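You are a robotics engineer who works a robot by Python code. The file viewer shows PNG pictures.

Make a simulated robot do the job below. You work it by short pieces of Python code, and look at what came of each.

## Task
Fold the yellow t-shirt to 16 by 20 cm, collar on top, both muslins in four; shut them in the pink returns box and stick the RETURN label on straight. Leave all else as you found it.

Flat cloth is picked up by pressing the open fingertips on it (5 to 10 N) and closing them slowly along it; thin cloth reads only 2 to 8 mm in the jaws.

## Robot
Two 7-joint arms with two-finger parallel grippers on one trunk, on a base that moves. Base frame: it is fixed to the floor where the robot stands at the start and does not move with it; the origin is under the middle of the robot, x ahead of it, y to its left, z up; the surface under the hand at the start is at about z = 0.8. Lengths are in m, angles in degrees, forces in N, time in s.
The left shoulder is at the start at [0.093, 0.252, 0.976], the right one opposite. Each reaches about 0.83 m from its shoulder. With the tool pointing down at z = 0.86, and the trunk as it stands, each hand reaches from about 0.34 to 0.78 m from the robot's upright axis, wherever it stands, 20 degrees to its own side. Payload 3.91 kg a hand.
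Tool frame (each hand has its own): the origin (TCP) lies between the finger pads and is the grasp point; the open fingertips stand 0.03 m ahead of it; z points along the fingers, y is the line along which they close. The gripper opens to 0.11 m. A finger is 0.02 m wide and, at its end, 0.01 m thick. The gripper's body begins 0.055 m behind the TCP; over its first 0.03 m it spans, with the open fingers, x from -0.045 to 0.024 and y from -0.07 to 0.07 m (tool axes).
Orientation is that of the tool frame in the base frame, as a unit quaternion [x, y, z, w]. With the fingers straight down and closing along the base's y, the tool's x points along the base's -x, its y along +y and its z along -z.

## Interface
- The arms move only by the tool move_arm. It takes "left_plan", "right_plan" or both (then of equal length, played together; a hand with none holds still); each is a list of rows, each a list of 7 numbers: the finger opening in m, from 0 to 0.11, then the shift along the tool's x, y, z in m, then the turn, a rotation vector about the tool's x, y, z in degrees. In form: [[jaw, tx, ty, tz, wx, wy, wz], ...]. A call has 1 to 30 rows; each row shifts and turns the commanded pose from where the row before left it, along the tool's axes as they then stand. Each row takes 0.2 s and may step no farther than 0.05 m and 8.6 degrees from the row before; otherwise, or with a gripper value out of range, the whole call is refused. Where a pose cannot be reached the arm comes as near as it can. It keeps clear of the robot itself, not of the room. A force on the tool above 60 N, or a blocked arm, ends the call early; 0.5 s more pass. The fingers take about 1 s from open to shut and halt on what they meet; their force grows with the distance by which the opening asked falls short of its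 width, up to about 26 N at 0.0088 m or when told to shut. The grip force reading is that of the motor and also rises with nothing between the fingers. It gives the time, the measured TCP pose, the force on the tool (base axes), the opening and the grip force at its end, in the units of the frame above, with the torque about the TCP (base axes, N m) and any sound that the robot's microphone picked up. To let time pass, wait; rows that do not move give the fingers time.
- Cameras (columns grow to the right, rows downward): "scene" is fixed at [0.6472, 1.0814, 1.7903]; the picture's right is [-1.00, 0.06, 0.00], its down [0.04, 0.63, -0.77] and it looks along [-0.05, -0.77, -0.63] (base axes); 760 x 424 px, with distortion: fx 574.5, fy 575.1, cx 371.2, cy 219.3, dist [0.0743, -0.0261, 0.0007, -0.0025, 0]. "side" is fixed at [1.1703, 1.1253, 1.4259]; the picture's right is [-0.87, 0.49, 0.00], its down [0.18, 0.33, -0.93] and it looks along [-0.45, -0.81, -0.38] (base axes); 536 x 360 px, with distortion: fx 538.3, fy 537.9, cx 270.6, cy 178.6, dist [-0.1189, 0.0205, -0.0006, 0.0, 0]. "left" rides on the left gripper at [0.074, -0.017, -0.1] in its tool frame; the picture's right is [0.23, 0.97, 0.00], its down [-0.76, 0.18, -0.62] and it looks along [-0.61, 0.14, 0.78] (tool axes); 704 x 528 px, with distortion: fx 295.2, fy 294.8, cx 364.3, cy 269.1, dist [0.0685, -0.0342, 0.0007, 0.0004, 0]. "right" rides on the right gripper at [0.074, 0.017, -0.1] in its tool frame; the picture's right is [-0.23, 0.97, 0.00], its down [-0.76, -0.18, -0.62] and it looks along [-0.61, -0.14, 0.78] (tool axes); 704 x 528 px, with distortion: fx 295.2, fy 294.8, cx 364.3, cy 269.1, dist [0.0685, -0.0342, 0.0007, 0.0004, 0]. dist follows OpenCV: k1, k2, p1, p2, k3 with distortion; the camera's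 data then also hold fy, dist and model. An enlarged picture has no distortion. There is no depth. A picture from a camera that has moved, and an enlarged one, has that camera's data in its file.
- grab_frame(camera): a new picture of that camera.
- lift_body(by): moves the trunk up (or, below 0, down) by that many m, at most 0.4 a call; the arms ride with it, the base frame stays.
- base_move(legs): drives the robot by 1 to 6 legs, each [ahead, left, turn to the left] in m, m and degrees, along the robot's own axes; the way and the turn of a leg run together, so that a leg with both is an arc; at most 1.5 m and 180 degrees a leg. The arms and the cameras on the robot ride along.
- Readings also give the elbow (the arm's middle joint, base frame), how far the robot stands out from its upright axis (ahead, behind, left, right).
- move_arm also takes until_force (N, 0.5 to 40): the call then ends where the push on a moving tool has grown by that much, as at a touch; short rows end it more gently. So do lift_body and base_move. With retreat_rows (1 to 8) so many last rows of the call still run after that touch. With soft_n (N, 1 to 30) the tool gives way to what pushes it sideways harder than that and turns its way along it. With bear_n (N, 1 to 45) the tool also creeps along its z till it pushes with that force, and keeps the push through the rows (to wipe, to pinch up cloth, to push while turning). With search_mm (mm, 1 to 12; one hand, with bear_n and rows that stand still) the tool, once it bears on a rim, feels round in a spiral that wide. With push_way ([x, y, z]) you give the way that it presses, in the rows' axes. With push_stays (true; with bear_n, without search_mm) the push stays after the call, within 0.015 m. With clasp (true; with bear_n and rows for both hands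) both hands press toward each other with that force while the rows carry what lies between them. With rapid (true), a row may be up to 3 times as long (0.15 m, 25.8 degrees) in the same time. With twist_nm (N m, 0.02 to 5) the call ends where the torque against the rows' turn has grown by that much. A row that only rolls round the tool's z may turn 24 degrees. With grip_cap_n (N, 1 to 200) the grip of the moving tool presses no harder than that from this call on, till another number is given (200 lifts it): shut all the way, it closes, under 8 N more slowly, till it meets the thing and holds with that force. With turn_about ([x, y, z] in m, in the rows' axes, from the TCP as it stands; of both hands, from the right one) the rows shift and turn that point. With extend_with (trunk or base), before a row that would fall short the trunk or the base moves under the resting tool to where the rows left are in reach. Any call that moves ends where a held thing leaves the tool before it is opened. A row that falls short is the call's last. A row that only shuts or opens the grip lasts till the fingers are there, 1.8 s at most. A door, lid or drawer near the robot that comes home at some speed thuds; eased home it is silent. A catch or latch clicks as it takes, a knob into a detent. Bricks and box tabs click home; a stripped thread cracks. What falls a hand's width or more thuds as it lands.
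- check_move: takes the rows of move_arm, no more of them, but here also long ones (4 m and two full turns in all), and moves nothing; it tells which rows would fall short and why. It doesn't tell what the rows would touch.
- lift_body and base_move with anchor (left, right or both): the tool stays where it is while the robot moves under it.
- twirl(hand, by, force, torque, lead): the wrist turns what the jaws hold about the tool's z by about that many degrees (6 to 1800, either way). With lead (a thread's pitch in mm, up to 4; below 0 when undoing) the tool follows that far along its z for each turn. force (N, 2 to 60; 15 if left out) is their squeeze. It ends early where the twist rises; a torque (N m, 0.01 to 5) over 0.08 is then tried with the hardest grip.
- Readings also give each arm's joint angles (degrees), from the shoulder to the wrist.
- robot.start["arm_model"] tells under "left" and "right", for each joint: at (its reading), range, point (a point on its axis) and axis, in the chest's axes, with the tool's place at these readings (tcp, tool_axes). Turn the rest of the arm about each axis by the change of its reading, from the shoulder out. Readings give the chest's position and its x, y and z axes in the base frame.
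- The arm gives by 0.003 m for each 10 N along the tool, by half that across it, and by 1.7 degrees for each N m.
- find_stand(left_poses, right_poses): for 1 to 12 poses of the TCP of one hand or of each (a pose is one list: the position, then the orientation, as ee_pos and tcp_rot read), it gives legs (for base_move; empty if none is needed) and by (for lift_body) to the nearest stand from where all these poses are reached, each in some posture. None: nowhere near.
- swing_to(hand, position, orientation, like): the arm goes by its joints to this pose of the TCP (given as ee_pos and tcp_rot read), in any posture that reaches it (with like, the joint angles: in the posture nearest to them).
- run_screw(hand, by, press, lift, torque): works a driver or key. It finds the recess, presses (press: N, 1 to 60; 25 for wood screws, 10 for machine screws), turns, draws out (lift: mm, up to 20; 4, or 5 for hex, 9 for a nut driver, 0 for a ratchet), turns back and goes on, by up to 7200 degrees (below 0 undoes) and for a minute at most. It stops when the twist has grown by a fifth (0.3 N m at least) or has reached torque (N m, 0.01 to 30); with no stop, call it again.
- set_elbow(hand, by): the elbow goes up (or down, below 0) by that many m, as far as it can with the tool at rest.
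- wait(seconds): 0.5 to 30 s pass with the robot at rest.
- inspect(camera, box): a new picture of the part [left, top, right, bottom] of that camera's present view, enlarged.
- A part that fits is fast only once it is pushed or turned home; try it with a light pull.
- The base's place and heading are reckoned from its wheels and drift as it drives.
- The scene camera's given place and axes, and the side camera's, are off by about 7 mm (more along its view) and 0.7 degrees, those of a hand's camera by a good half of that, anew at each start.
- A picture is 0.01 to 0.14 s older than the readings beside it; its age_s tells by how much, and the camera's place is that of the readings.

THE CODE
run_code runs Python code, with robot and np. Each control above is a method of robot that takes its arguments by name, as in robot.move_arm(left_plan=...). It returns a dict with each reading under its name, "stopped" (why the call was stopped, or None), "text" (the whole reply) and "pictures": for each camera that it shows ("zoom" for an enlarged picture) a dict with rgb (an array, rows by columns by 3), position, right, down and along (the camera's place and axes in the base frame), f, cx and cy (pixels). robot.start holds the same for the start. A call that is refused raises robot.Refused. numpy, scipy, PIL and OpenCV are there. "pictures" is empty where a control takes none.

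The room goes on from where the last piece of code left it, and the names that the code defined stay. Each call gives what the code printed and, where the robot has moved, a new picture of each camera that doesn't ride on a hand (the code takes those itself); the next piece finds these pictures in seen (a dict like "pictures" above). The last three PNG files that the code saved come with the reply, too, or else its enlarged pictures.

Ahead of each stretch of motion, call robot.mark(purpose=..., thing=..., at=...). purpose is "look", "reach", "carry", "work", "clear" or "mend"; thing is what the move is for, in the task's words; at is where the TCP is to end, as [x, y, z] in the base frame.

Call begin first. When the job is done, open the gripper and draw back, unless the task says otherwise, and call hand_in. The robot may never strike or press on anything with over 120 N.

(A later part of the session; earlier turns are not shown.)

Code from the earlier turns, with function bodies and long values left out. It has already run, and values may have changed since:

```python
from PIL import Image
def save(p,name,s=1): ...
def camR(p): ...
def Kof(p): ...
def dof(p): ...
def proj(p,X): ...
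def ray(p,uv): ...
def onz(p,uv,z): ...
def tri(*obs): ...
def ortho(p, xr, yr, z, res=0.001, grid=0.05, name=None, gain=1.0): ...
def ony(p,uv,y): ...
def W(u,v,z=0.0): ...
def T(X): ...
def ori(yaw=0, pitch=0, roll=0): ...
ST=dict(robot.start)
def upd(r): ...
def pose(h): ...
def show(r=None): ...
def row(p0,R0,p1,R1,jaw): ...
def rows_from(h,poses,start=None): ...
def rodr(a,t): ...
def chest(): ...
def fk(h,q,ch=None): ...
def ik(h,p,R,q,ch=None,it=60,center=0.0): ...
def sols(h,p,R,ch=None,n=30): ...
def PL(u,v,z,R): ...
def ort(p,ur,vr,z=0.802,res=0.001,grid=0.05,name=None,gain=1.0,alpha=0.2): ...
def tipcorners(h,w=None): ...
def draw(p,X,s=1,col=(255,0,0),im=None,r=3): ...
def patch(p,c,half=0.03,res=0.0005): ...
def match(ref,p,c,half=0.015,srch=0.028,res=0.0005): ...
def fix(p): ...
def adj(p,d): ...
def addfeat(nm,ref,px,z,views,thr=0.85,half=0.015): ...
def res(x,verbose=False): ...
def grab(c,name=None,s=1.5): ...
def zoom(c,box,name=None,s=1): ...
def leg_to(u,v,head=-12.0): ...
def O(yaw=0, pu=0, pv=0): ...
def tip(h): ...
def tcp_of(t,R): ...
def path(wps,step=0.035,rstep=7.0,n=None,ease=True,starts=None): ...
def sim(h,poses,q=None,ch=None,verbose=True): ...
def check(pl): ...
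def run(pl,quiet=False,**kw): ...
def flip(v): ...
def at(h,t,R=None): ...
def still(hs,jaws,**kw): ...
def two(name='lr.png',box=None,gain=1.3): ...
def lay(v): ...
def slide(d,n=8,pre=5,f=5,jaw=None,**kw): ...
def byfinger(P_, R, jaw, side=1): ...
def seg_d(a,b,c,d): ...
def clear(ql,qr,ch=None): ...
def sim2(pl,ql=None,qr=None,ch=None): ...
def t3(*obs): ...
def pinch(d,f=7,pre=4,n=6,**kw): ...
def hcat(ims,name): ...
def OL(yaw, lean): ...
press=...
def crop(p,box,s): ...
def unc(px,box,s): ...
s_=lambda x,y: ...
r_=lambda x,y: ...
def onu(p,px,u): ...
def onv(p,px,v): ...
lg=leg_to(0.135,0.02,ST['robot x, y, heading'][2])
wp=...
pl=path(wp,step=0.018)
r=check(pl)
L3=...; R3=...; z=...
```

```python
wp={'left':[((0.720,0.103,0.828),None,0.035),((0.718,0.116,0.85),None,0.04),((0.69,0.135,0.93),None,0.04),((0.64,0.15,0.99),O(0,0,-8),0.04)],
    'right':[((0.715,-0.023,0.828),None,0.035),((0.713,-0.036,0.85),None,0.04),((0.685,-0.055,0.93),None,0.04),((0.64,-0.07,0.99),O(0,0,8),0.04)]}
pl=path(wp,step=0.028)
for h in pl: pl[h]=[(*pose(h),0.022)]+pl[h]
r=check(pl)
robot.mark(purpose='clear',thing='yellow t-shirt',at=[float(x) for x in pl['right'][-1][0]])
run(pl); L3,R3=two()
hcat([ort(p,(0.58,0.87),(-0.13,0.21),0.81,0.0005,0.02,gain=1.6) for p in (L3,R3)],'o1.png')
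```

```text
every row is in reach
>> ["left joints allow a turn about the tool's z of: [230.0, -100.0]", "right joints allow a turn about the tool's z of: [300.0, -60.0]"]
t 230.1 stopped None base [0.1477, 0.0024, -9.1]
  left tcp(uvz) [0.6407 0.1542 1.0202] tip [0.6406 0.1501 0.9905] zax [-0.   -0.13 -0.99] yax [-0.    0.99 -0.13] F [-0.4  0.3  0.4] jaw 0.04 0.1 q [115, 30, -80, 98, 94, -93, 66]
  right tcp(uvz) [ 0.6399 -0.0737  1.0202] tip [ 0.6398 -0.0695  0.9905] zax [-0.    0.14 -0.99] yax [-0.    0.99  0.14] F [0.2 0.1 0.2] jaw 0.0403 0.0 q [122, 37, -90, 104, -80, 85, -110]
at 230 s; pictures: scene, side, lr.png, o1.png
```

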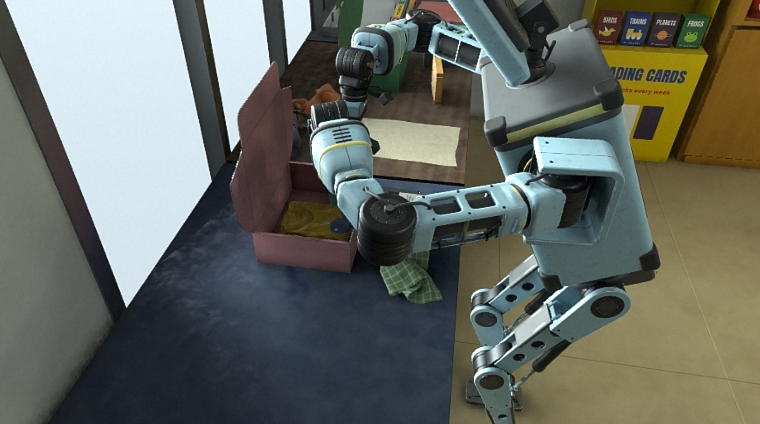

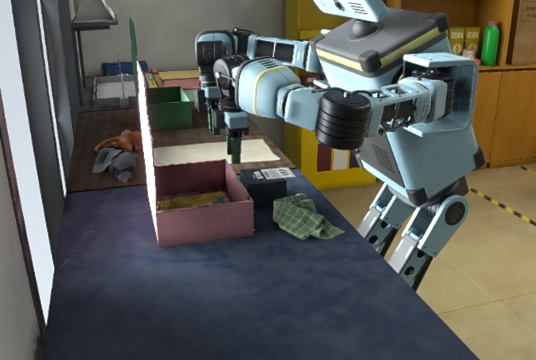

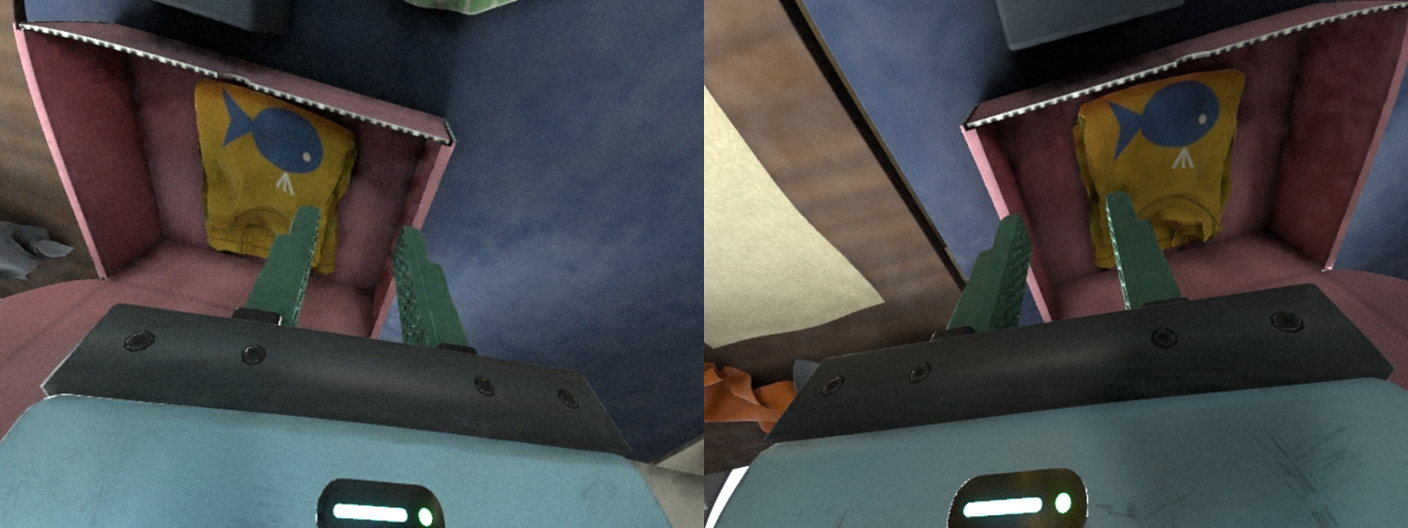

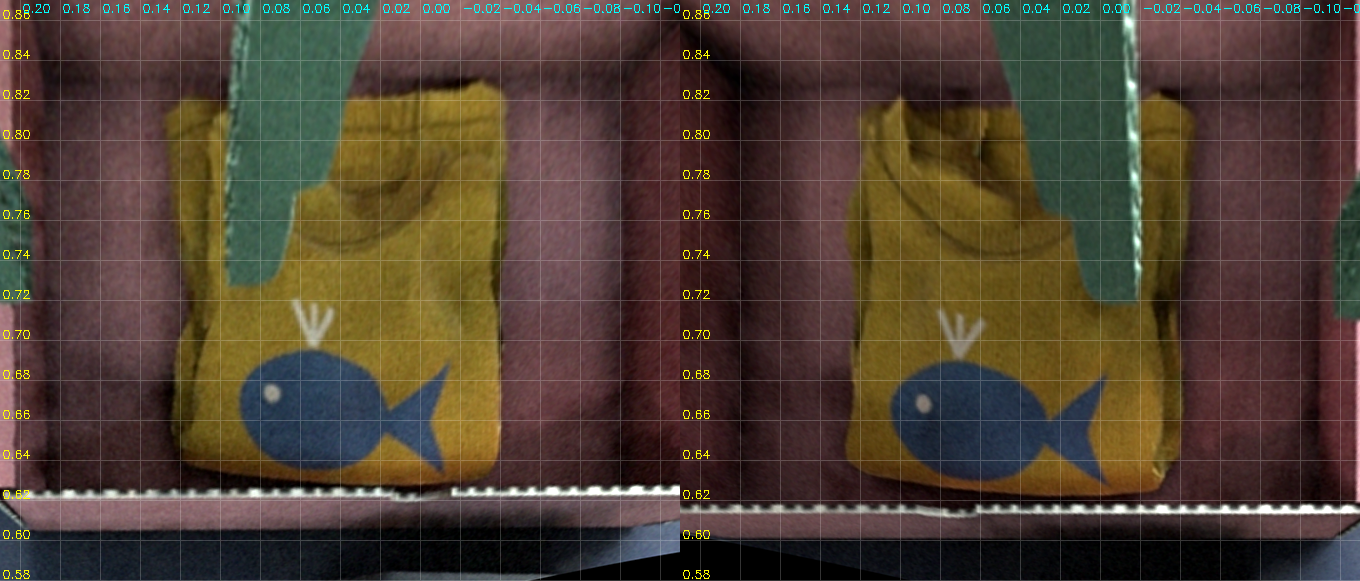

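```python
lg=leg_to(0.085,0.33,-12.0); print(lg)
robot.mark(purpose='reach',thing='green muslin',at=at('right',(0.58,0.22,0.99)))
upd(robot.base_move(legs=[lg])); show(); print(T(ST['robot x, y, heading'][:2]+[0]))
wp={'left':[((0.44,0.37,0.96),O(-60,0,-12),0.035)],'right':[((0.52,0.17,0.98),O(-150,-8,5),0.04)]}
pl=path(wp,rstep=7.5); sim2(pl); r=check(pl)
if 'every row' in r['text']:
    robot.mark(purpose='reach',thing='green muslin',at=[float(x) for x in pl['left'][-1][0]])
    run(pl); L3,R3=two()
```

```text
[-0.051445981624542135, 0.2983729492618073, -2.9000000000000004]
t 233.3 stopped None base [0.1508, 0.2939, -11.5]
  left tcp(uvz) [0.589  0.4197 1.02  ] tip [0.5887 0.4157 0.9903] zax [-0.01 -0.14 -0.99] yax [ 0.04  0.99 -0.14] F [-0.3  0.   0.3] jaw 0.04 0.0 q [115, 30, -80, 98, 94, -93, 66]
  right tcp(uvz) [0.5783 0.1923 1.0197] tip [0.5784 0.1966 0.99  ] zax [ 0.    0.14 -0.99] yax [0.05 0.99 0.14] F [ 0.1 -0.1  0.1] jaw 0.0403 0.1 q [122, 37, -90, 104, -80, 85, -110]
[0.08639941 0.31883066 0.        ]
left maxerr 0.0000 at 8 min margin 16 at 21 qmin [117.  31. -87.  99.  92. -90.  36.] qmax [119.  33. -83. 128.  97. -80.  65.] elbow zmin 1.16
right maxerr 0.0000 at 18 min margin 27 at 16 qmin [ 123.   37.  -95.  104.  -80.   85. -107.] qmax [126.  41. -90. 111. -73.  88.  40.] elbow zmin 1.19
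clear min 0.073 at 9 of 22
every row is in reach
>> ["left joints allow a turn about the tool's z of: [200.0, -130.0]", "right joints allow a turn about the tool's z of: [150.0, -210.0]"]
t 238.2 stopped None base [0.1508, 0.2941, -11.5]
  left tcp(uvz) [0.4402 0.3761 0.9892] tip [0.4401 0.3698 0.9599] zax [-0.   -0.21 -0.98] yax [ 0.87  0.49 -0.11] F [-0.   0.2  0.4] jaw 0.0341 0.0 q [110, 31, -80, 128, 89, -86, 36]
  right tcp(uvz) [0.5232 0.168  1.01  ] tip [0.5192 0.1705 0.9804] zax [-0.13  0.09 -0.99] yax [ 0.49 -0.86 -0.14] F [ 0.1 -0.5  0. ] jaw 0.0403 0.1 q [130, 41, -101, 111, -71, 83, 38]
at 238 s; pictures: scene, side, lr.png
```

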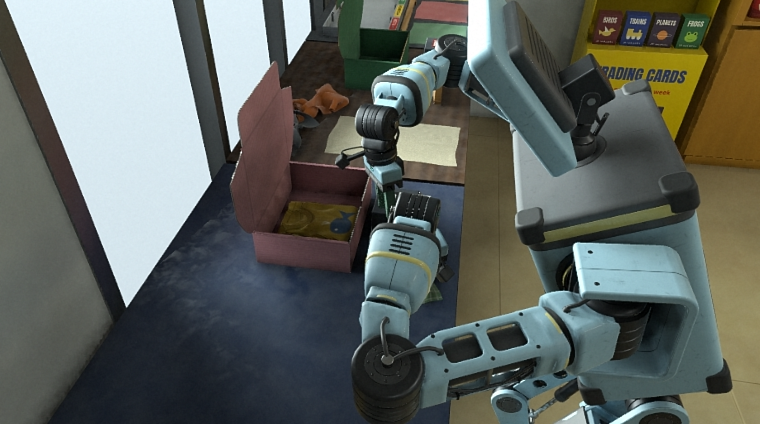

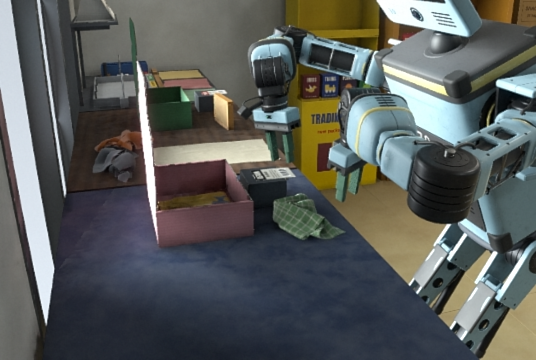

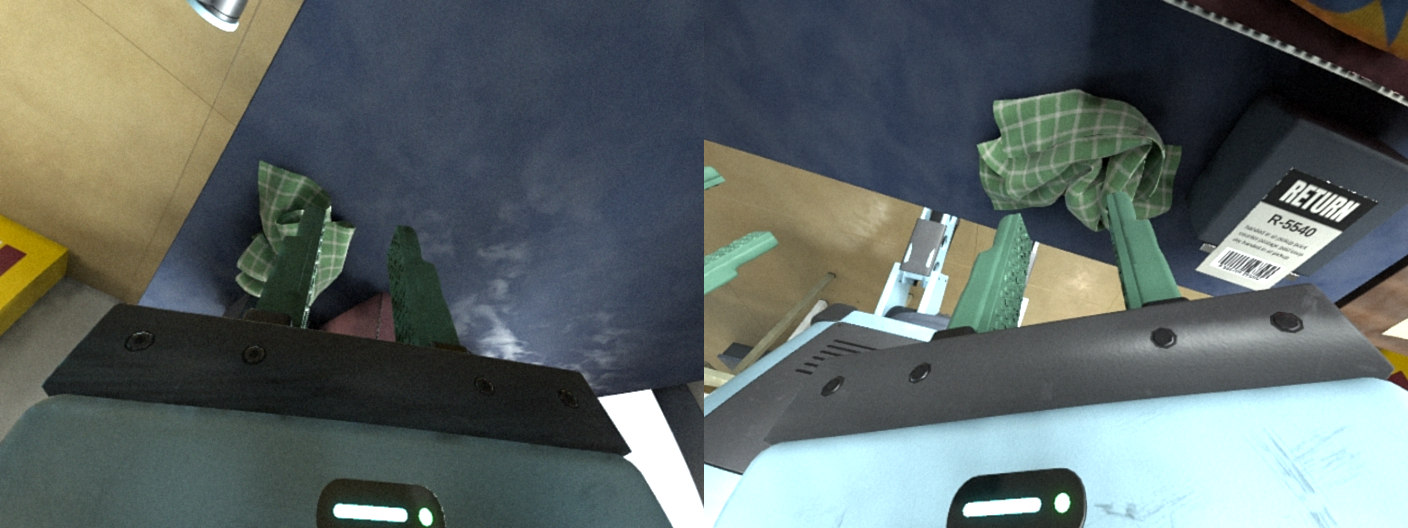

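```python
zr=zoom('right',[260,75,490,240],'z1.png',1.6); zl=zoom('left',[220,150,380,300],'z2.png',1.4); zs=zoom('side',[265,185,355,245],'z3.png',2)
```

```text
at 238 s; pictures: z1.png, z2.png, z3.png
```

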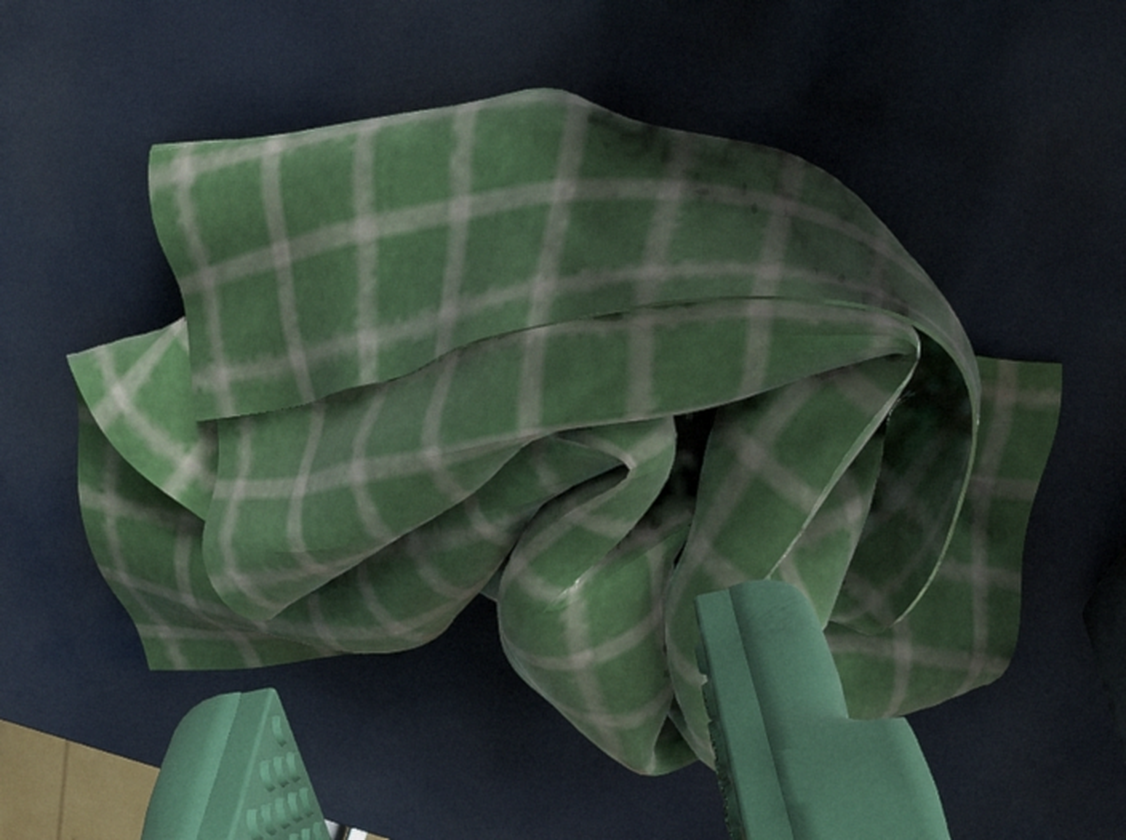

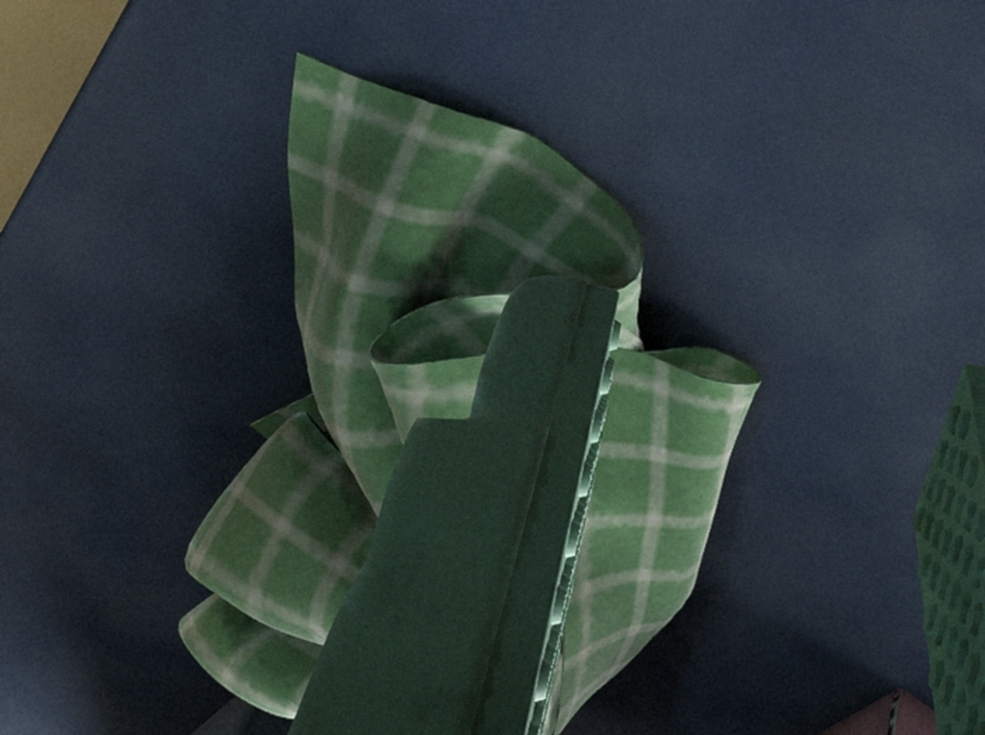

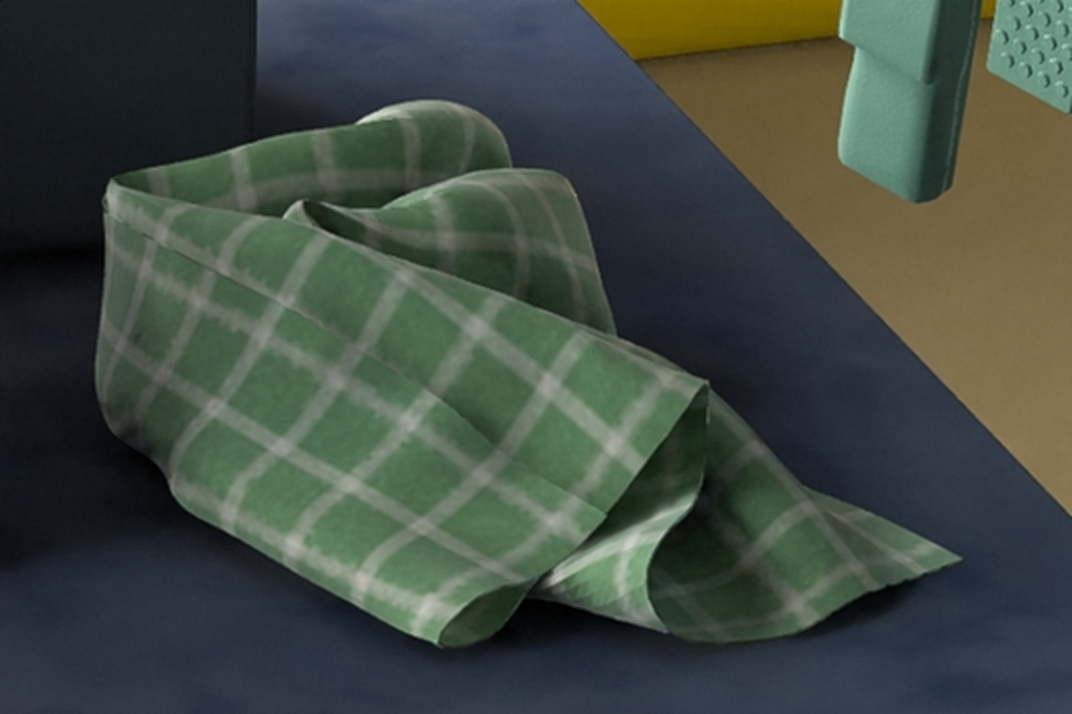

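```python
print('A');t3((zl,(297/1.4,53/1.4)),(zs,(962/2,559/2)),(zr,(150/1.6,670/1.6)))
print(T(onz(zl,(297/1.4,53/1.4),0.802)),T(onz(zl,(420/1.4,98/1.4),0.803)),T(onz(zl,(290/1.4,160/1.4),0.804)))
print('D');t3((zs,(607/2,514/2)),(zr,(197/1.6,421/1.6)))
a=t3((zs,(553/2,522/2)),(zr,(222/1.6,375/1.6))); b=t3((zs,(335/2,378/2)),(zr,(452/1.6,318/1.6))); print(np.linalg.norm(a-b)/3)
ort(zl,(0.35,0.50),(0.17,0.32),0.802,0.0003,0.01,name='o1.png');
```

```text
A
[0.3746 0.2438 0.7984] [0.0036, 0.0023, 0.0038]
[0.37831401 0.24695679 0.802     ] [0.40247039 0.25853732 0.803     ] [0.38939019 0.22376651 0.804     ]
D
[0.4512 0.2365 0.8156] [0.0014, 0.0014]
[0.4618 0.2332 0.8138] [0.0015, 0.0015]
[0.496  0.1908 0.8323] [0.0014, 0.0014]
0.019175708012424953
at 238 s; pictures: o1.png
```

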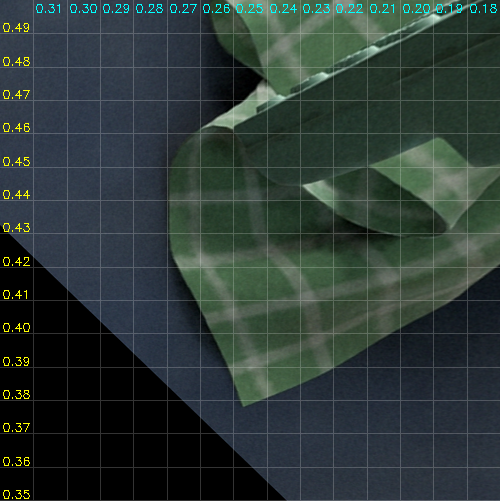

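```python
def SC(n,lean=4,flip=False):
    # scoop orientation: n = inward normal (u,v); inner finger on tool -y (flip: +y); outer finger lower
    n=np.array(n,float); n/=np.linalg.norm(n); y=n if flip else -n
    return O(np.degrees(np.arctan2(-y[0],y[1])),lean*n[0],lean*n[1])
RA=SC((0.41,-0.91))
wp={'left':[((0.41,0.29,0.90),O(-8,2,-8),0.03),((0.395,0.246,0.845),RA,0.028),((0.3947,0.2448,0.809),RA,0.028)],
    'right':[((0.53,0.12,0.99),O(-135,-6,8),0.04),((0.535,0.10,1.0),O(-120,-4,10),0.04),((0.54,0.09,1.0),O(-110,-3,12),0.04)]}
pl=path(wp,step=0.03); sim2(pl); r=check(pl)
if 'every row' in r['text']:
    robot.mark(purpose='reach',thing='green muslin',at=[float(x) for x in pl['left'][-1][0]])
    run(pl,quiet=True); r=press('left',6,n=6); z=zoom('left',[270,130,450,265],'z1.png')
```

```text
left maxerr 0.0000 at 8 min margin 16 at 0 qmin [ 98.   2. -99. 110.  68. -84.  40.] qmax [115.  31. -83. 128.  90. -80. 136.] elbow zmin 1.05
right maxerr 0.0000 at 15 min margin 26 at 11 qmin [121.  42. -98. 111. -75.  85. -14.] qmax [128.  57. -87. 112. -72.  89.  38.] elbow zmin 1.18
clear min 0.105 at 12 of 16
every row is in reach
>> ["left joints allow a turn about the tool's z of: [310.0, -60.0]", "right joints allow a turn about the tool's z of: [190.0, -160.0]"]
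t 243.3 stopped None base [0.1508, 0.2942, -11.5]
  left tcp(uvz) [0.3943 0.2474 0.8293] tip [0.3951 0.2455 0.7994] zax [ 0.03 -0.06 -1.  ] yax [-0.41  0.91 -0.07] F [-0.1  1.1  9.5] jaw 0.0281 0.0 q [93, 3, -96, 109, 64, -88, 132]
  right tcp(uvz) [0.5414 0.0844 1.0295] tip [0.5398 0.0906 1.0002] zax [-0.05  0.21 -0.98] yax [ 0.93 -0.33 -0.12] F [ 0.  -0.1 -0.2] jaw 0.0403 0.0 q [127, 56, -94, 112, -72, 85, -14]
at 243 s; pictures: scene, side, z1.png
```

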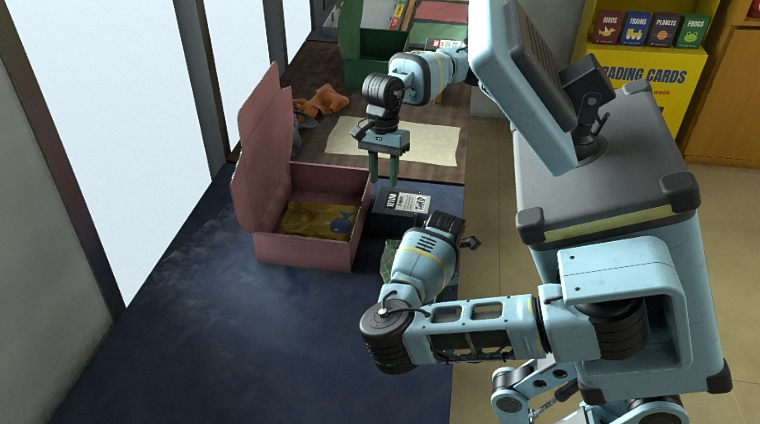

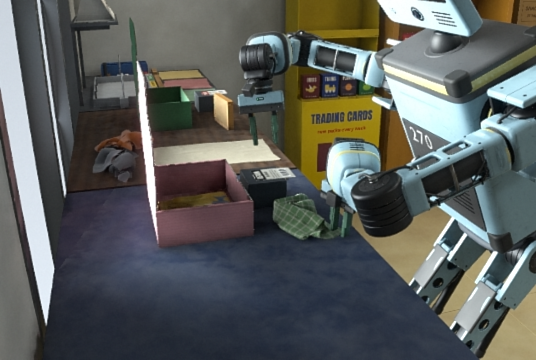

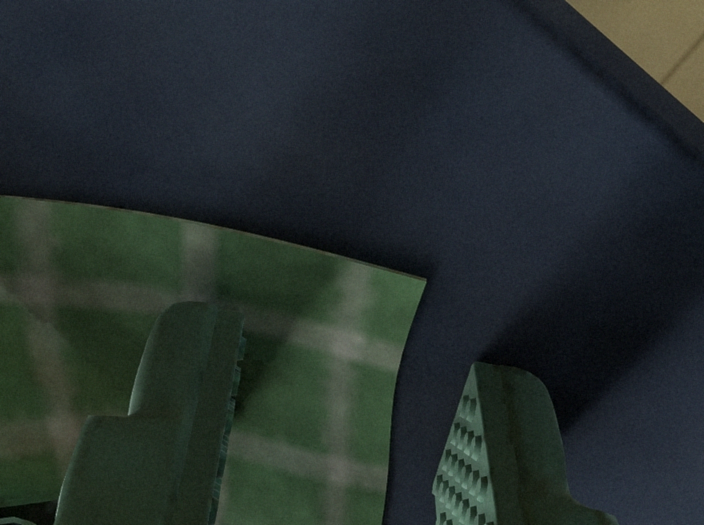

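```python
zs2=zoom('side',[265,185,355,245],'z3.png',2)
z=zoom('left',[290,180,380,248]); Image.fromarray(np.clip(z['rgb']*2.0,0,255).astype(np.uint8)).save('z1.png')
R3=grab('right'); L3=grab('left'); 
hcat([ort(zl,(0.35,0.46),(0.18,0.30),0.802,0.0002,0.01,gain=1.2),ort(zoom('left',[230,100,470,290]),(0.35,0.46),(0.18,0.30),0.802,0.0002,0.01,gain=2)],'o1.png')
```

```text
at 243 s; pictures: z3.png, z1.png, o1.png
```

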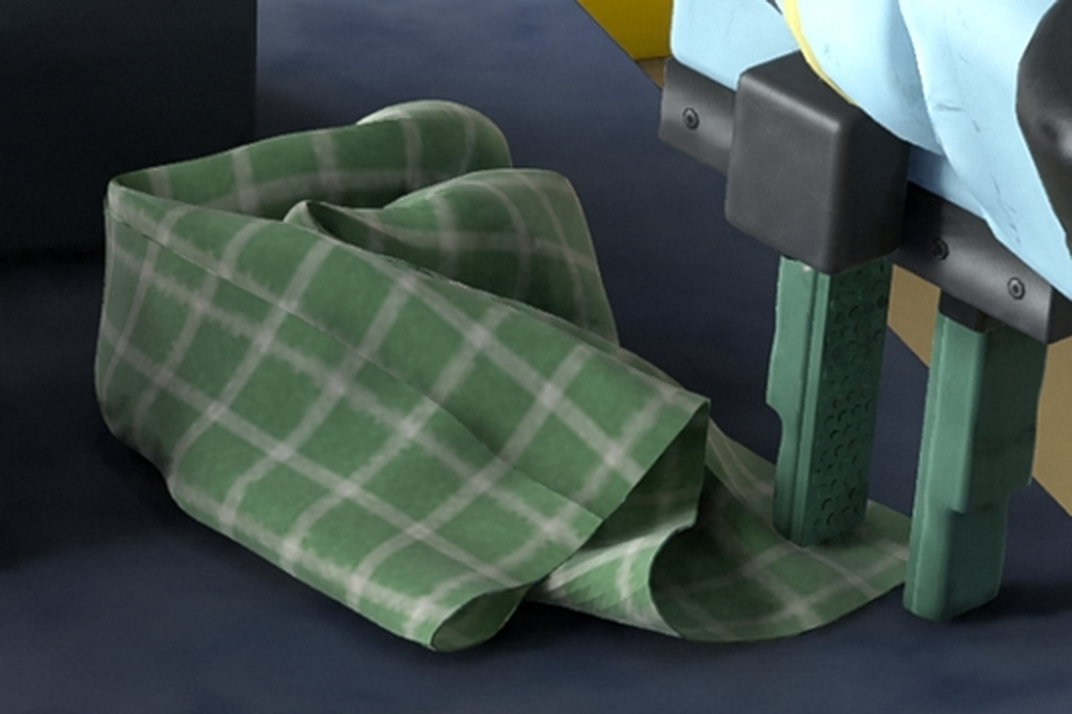

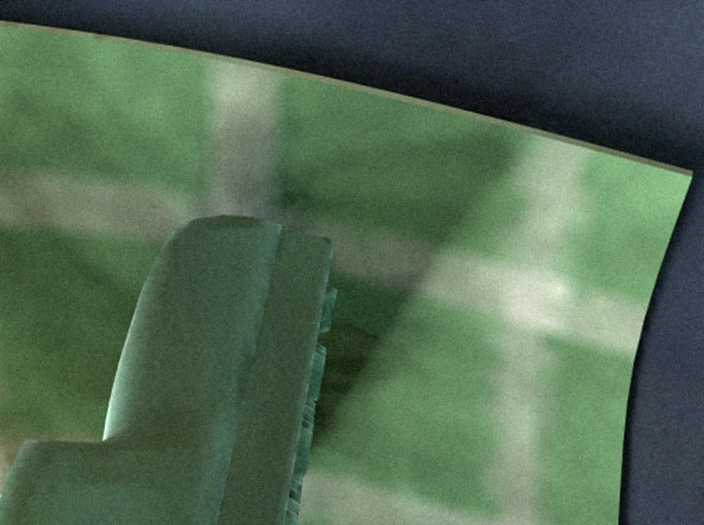

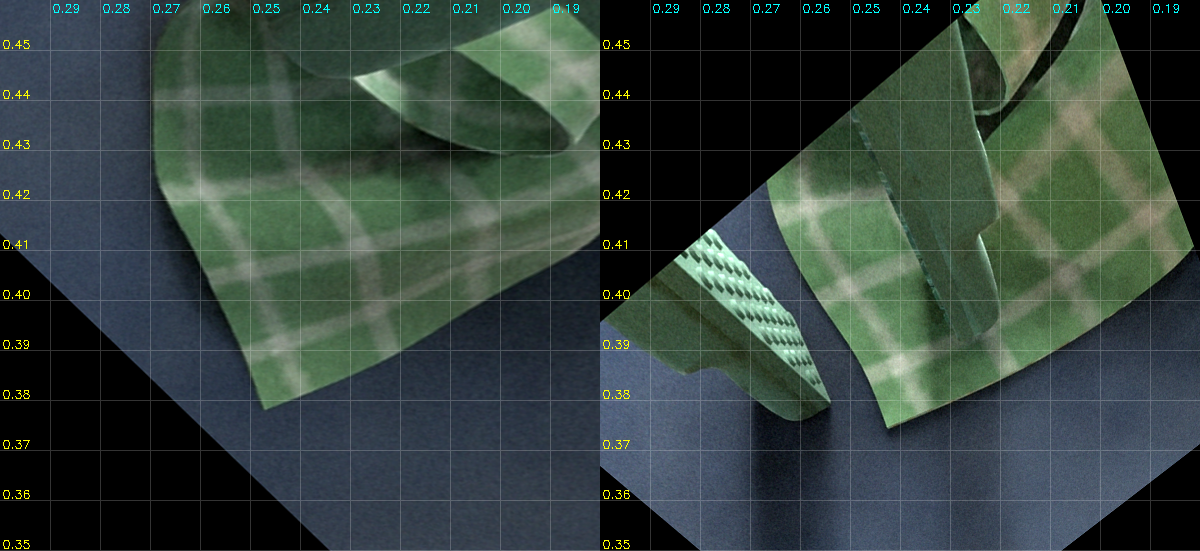

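```python
robot.mark(purpose='work',thing='green muslin',at=at('left',(0.40,0.234,0.80)))
r=pinch({'left':(0.005,-0.011,-0.0005)},f=0,n=6)
if ST['left_gripper_width']>0.0005:
    pl=path({'left':[((0.40,0.245,0.84),O(20,0,-4),0),((0.43,0.32,0.93),O(-10,0,-12),0),((0.50,0.42,0.99),O(-50,0,-20),0)]},step=0.025); r=check(pl)
    robot.mark(purpose='work',thing='green muslin',at=[float(x) for x in pl['left'][-1][0]])
    run(pl)
L3,R3=two(); z=zoom('side',[230,150,400,280],'z1.png',1.8)
```

```text
t 245.3 stopped None base [0.1508, 0.2942, -11.5]
  left tcp(uvz) [0.3987 0.238  0.8288] tip [0.3997 0.2363 0.7989] zax [ 0.03 -0.06 -1.  ] yax [-0.41  0.91 -0.07] F [-0.5  4.7  8.8] jaw 0.0081 6.7 q [93, 1, -96, 107, 64, -88, 131]
  right tcp(uvz) [0.5413 0.0847 1.0295] tip [0.5397 0.0909 1.0002] zax [-0.05  0.21 -0.98] yax [ 0.93 -0.33 -0.12] F [-0.1 -0.1  0.1] jaw 0.0403 0.1 q [127, 56, -94, 112, -72, 85, -14]
every row is in reach
>> ["left joints allow a turn about the tool's z of: [300.0, -60.0]", 'stopped in row 3 (left hand): the held thing left the tool; the commanded pose is now the measured one']
t 246.2 stopped stopped in row 3 (left hand): the held thing left the tool; the commanded pose is now the measured one base [0.1508, 0.2941, -11.5]
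  left tcp(uvz) [0.4009 0.2495 0.8749] tip [0.401 0.247 0.845] zax [ 0.01 -0.08 -1.  ] yax [-0.3   0.95 -0.08] F [-0.3  0.   0.2] jaw 0.0 18.3 q [97, 4, -91, 112, 70, -90, 124]
  right tcp(uvz) [0.5416 0.0843 1.0295] tip [0.54   0.0906 1.0002] zax [-0.05  0.21 -0.98] yax [ 0.93 -0.33 -0.12] F [ 0.3 -0.3 -0.1] jaw 0.0403 0.0 q [127, 56, -94, 112, -72, 85, -14]
at 246 s; pictures: scene, side, lr.png, z1.png
```

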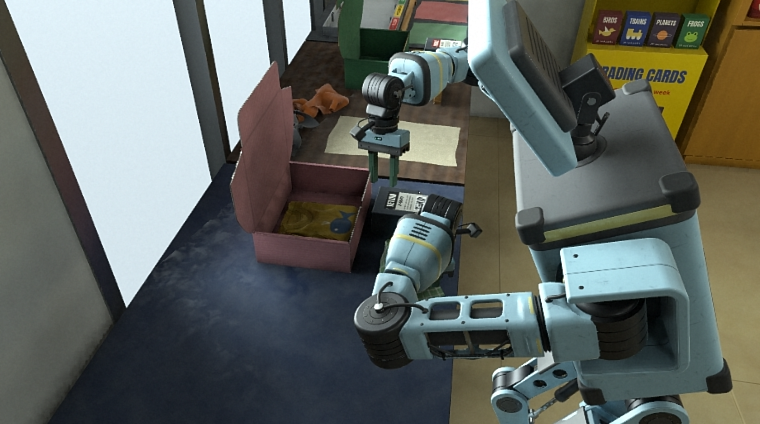

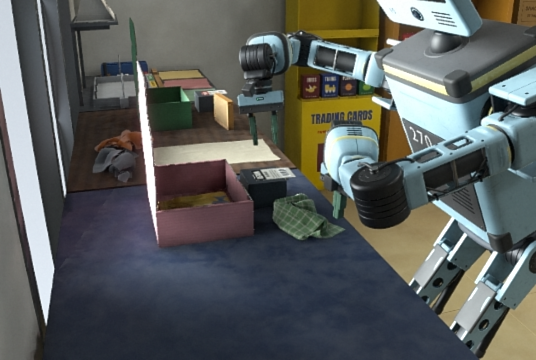

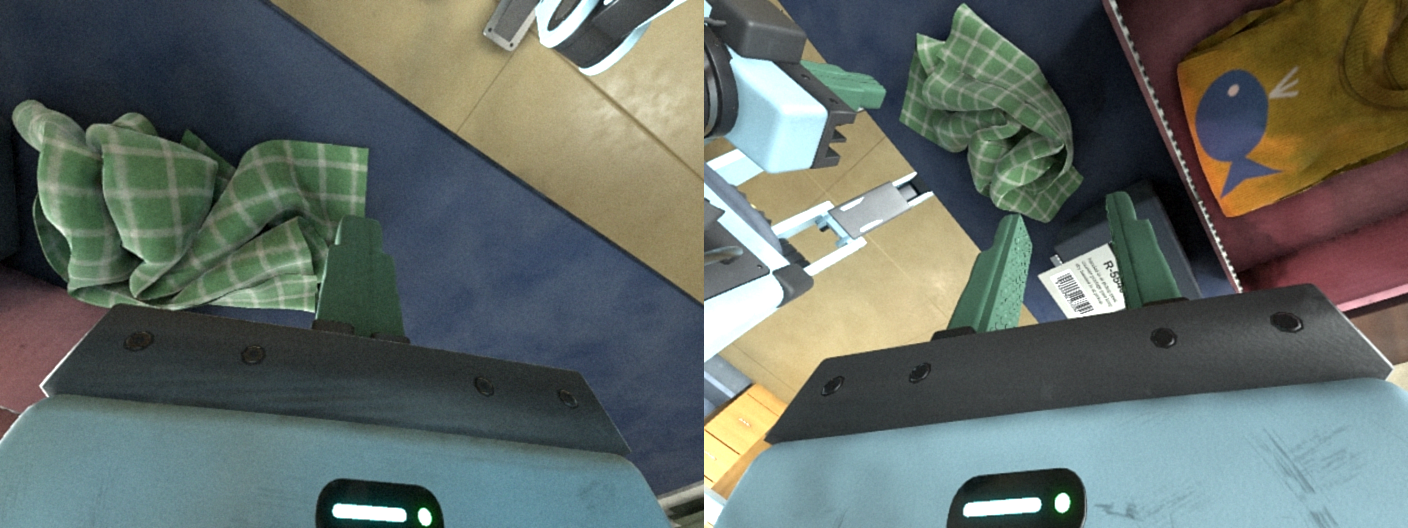

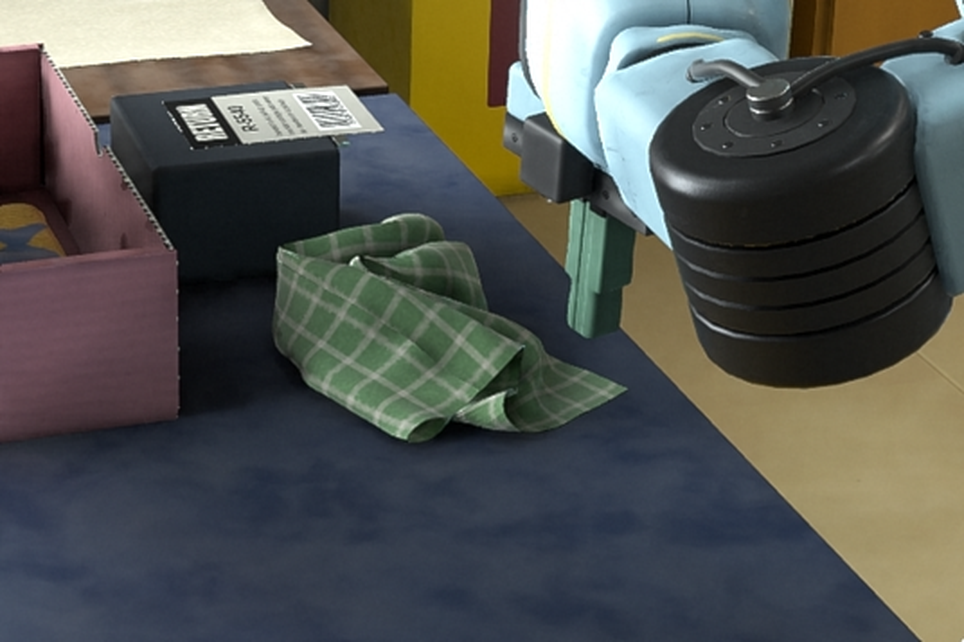

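```python
ort(L3,(0.35,0.46),(0.16,0.29),0.802,0.0002,0.01,gain=1.3,name='o1.png');
```

```text
at 246 s; pictures: o1.png
```

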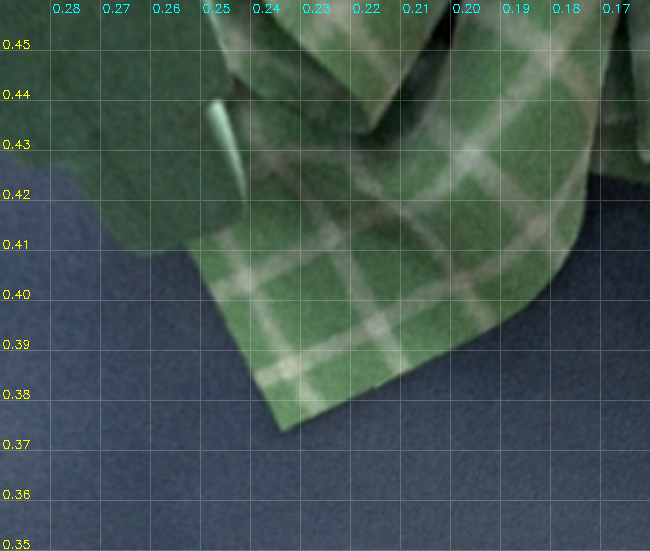

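```python
RA=SC((0.455,-0.89),0)
robot.mark(purpose='mend',thing='green muslin',at=at('left',(0.3965,0.218,0.80),RA))
pl=path({'left':[((0.395,0.221,0.835),RA,0.033),((0.396,0.219,0.808),RA,0.033)]},step=0.02); run(pl,quiet=True)
r=pinch({'left':(0.002,-0.004,0)},f=7,pre=6,n=7)
z=zoom('left',[270,130,450,265]); zs2=zoom('side',[285,185,375,255]); hcat([np.clip(z['rgb']*1.8,0,255).astype(np.uint8),zs2['rgb']],'z1.png')
```

```text
>> ["left joints allow a turn about the tool's z of: [310.0, -50.0]"]
t 251.4 stopped None base [0.1508, 0.2942, -11.5]
  left tcp(uvz) [0.3977 0.2145 0.829 ] tip [0.3979 0.2145 0.799 ] zax [ 0.01  0.   -1.  ] yax [-0.45  0.89 -0.  ] F [ 0.3 -0.6  7.1] jaw 0.0 20.6 q [92, -4, -95, 100, 67, -91, 132]
  right tcp(uvz) [0.5413 0.0842 1.0293] tip [0.5397 0.0904 1.    ] zax [-0.05  0.21 -0.98] yax [ 0.93 -0.33 -0.12] F [ 0.2 -0.2 -0.1] jaw 0.0403 0.0 q [127, 56, -94, 112, -72, 85, -14]
at 251 s; pictures: scene, side, z1.png
```

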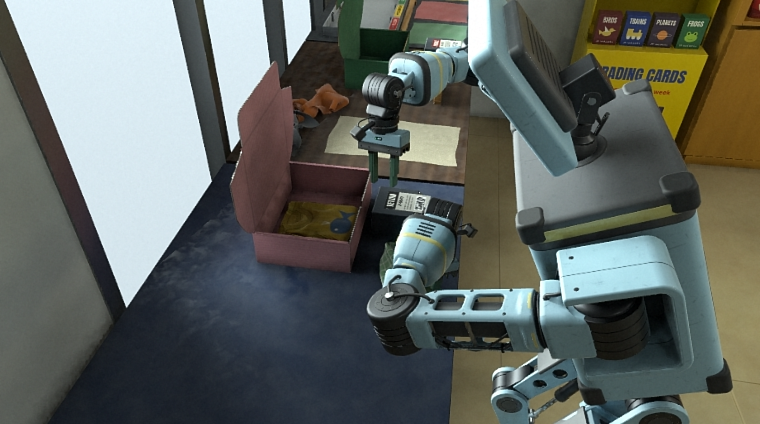

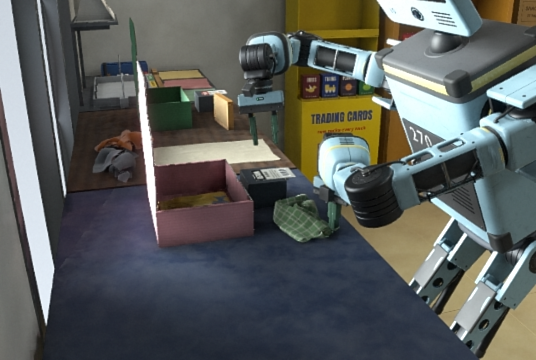

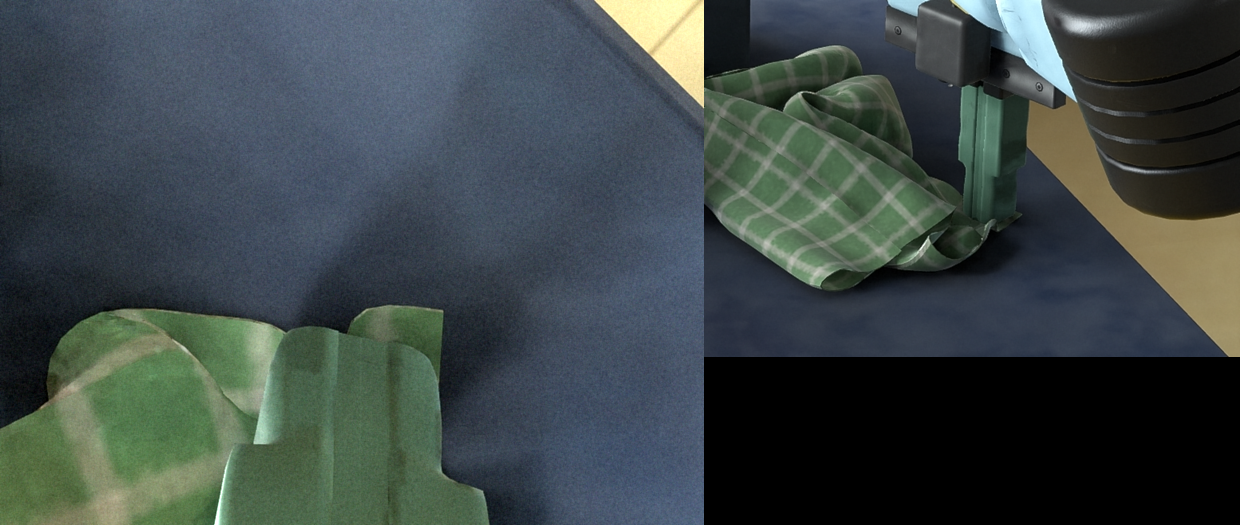

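```python
show()
L,R=two()
```

```text
t 251.4 stopped None base [0.1508, 0.2942, -11.5]
  left tcp(uvz) [0.3977 0.2145 0.829 ] tip [0.3979 0.2145 0.799 ] zax [ 0.01  0.   -1.  ] yax [-0.45  0.89 -0.  ] F [ 0.3 -0.6  7.1] jaw 0.0 20.6 q [92, -4, -95, 100, 67, -91, 132]
  right tcp(uvz) [0.5413 0.0842 1.0293] tip [0.5397 0.0904 1.    ] zax [-0.05  0.21 -0.98] yax [ 0.93 -0.33 -0.12] F [ 0.2 -0.2 -0.1] jaw 0.0403 0.0 q [127, 56, -94, 112, -72, 85, -14]
at 251 s; pictures: lr.png
```

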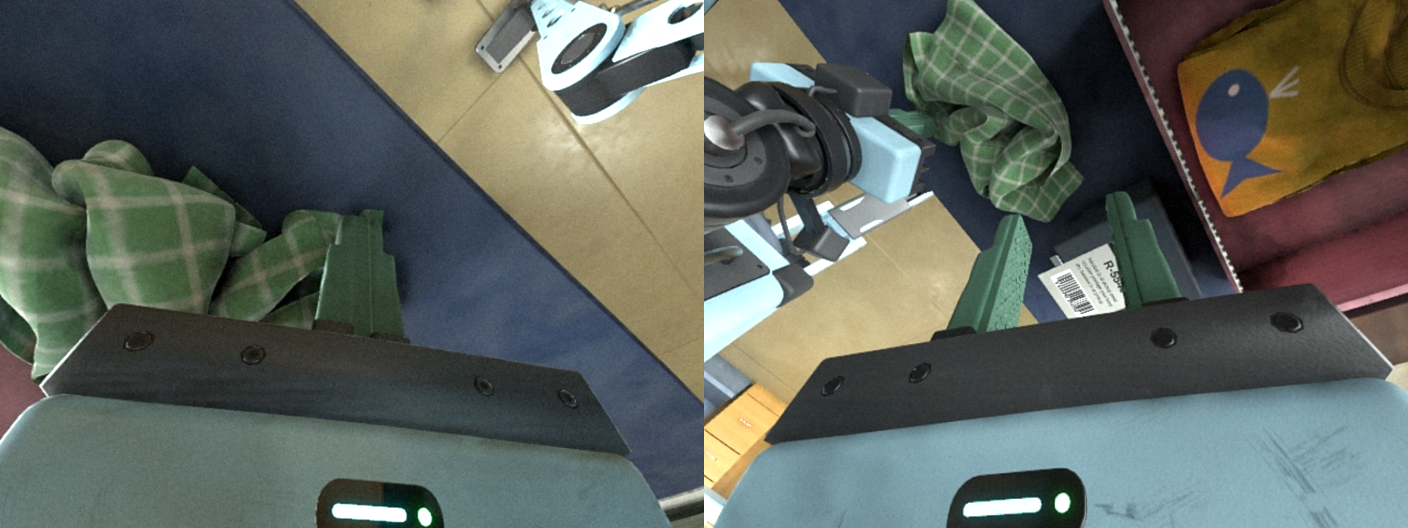

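```python
g=(0.405,0.225,0.84)
robot.mark(purpose='work',thing='green muslin',at=at('left',g))
pl=path({'left':[(g,None,0.0)]},step=0.015)
r=run(pl)
L,R=two()
```

```text
>> ["left joints allow a turn about the tool's z of: [300.0, -50.0]"]
t 252.9 stopped None base [0.1508, 0.2941, -11.5]
  left tcp(uvz) [0.4053 0.2259 0.8672] tip [0.4054 0.226  0.8372] zax [ 0.  0. -1.] yax [-0.45  0.89  0.  ] F [-0.1  0.3  0.4] jaw 0.0 20.7 q [95, -2, -91, 104, 71, -95, 132]
  right tcp(uvz) [0.5416 0.0842 1.0292] tip [0.5401 0.0904 0.9999] zax [-0.05  0.21 -0.98] yax [ 0.93 -0.33 -0.12] F [ 0.2 -0.1 -0.1] jaw 0.0403 0.0 q [127, 56, -94, 112, -72, 85, -14]
at 253 s; pictures: scene, side, lr.png
```

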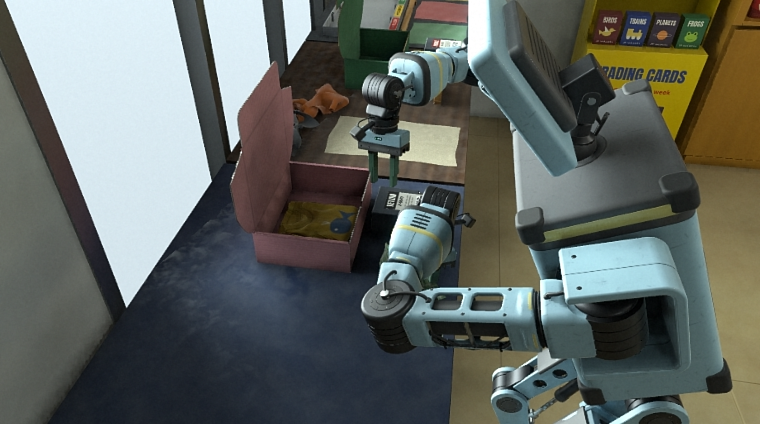

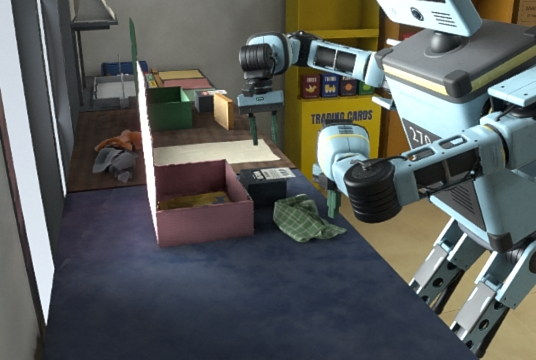

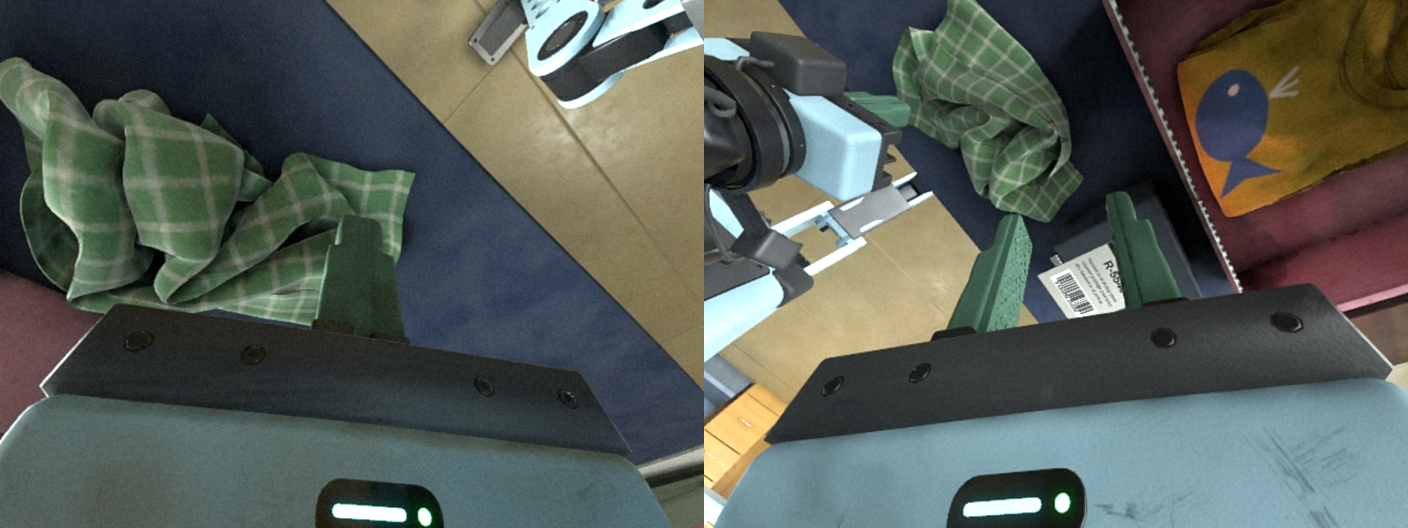

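```python
La=zoom('left',(0,20,440,350),'a.png',1)
Ra=zoom('right',(140,0,440,240),'b.png',1)
Sa=zoom('side',(250,170,370,260),'c.png',1)
print(La['rgb'].shape,Ra['rgb'].shape,Sa['rgb'].shape)
```

```text
(525, 704, 3) (525, 704, 3) (357, 536, 3)
at 253 s; pictures: a.png, b.png, c.png
```

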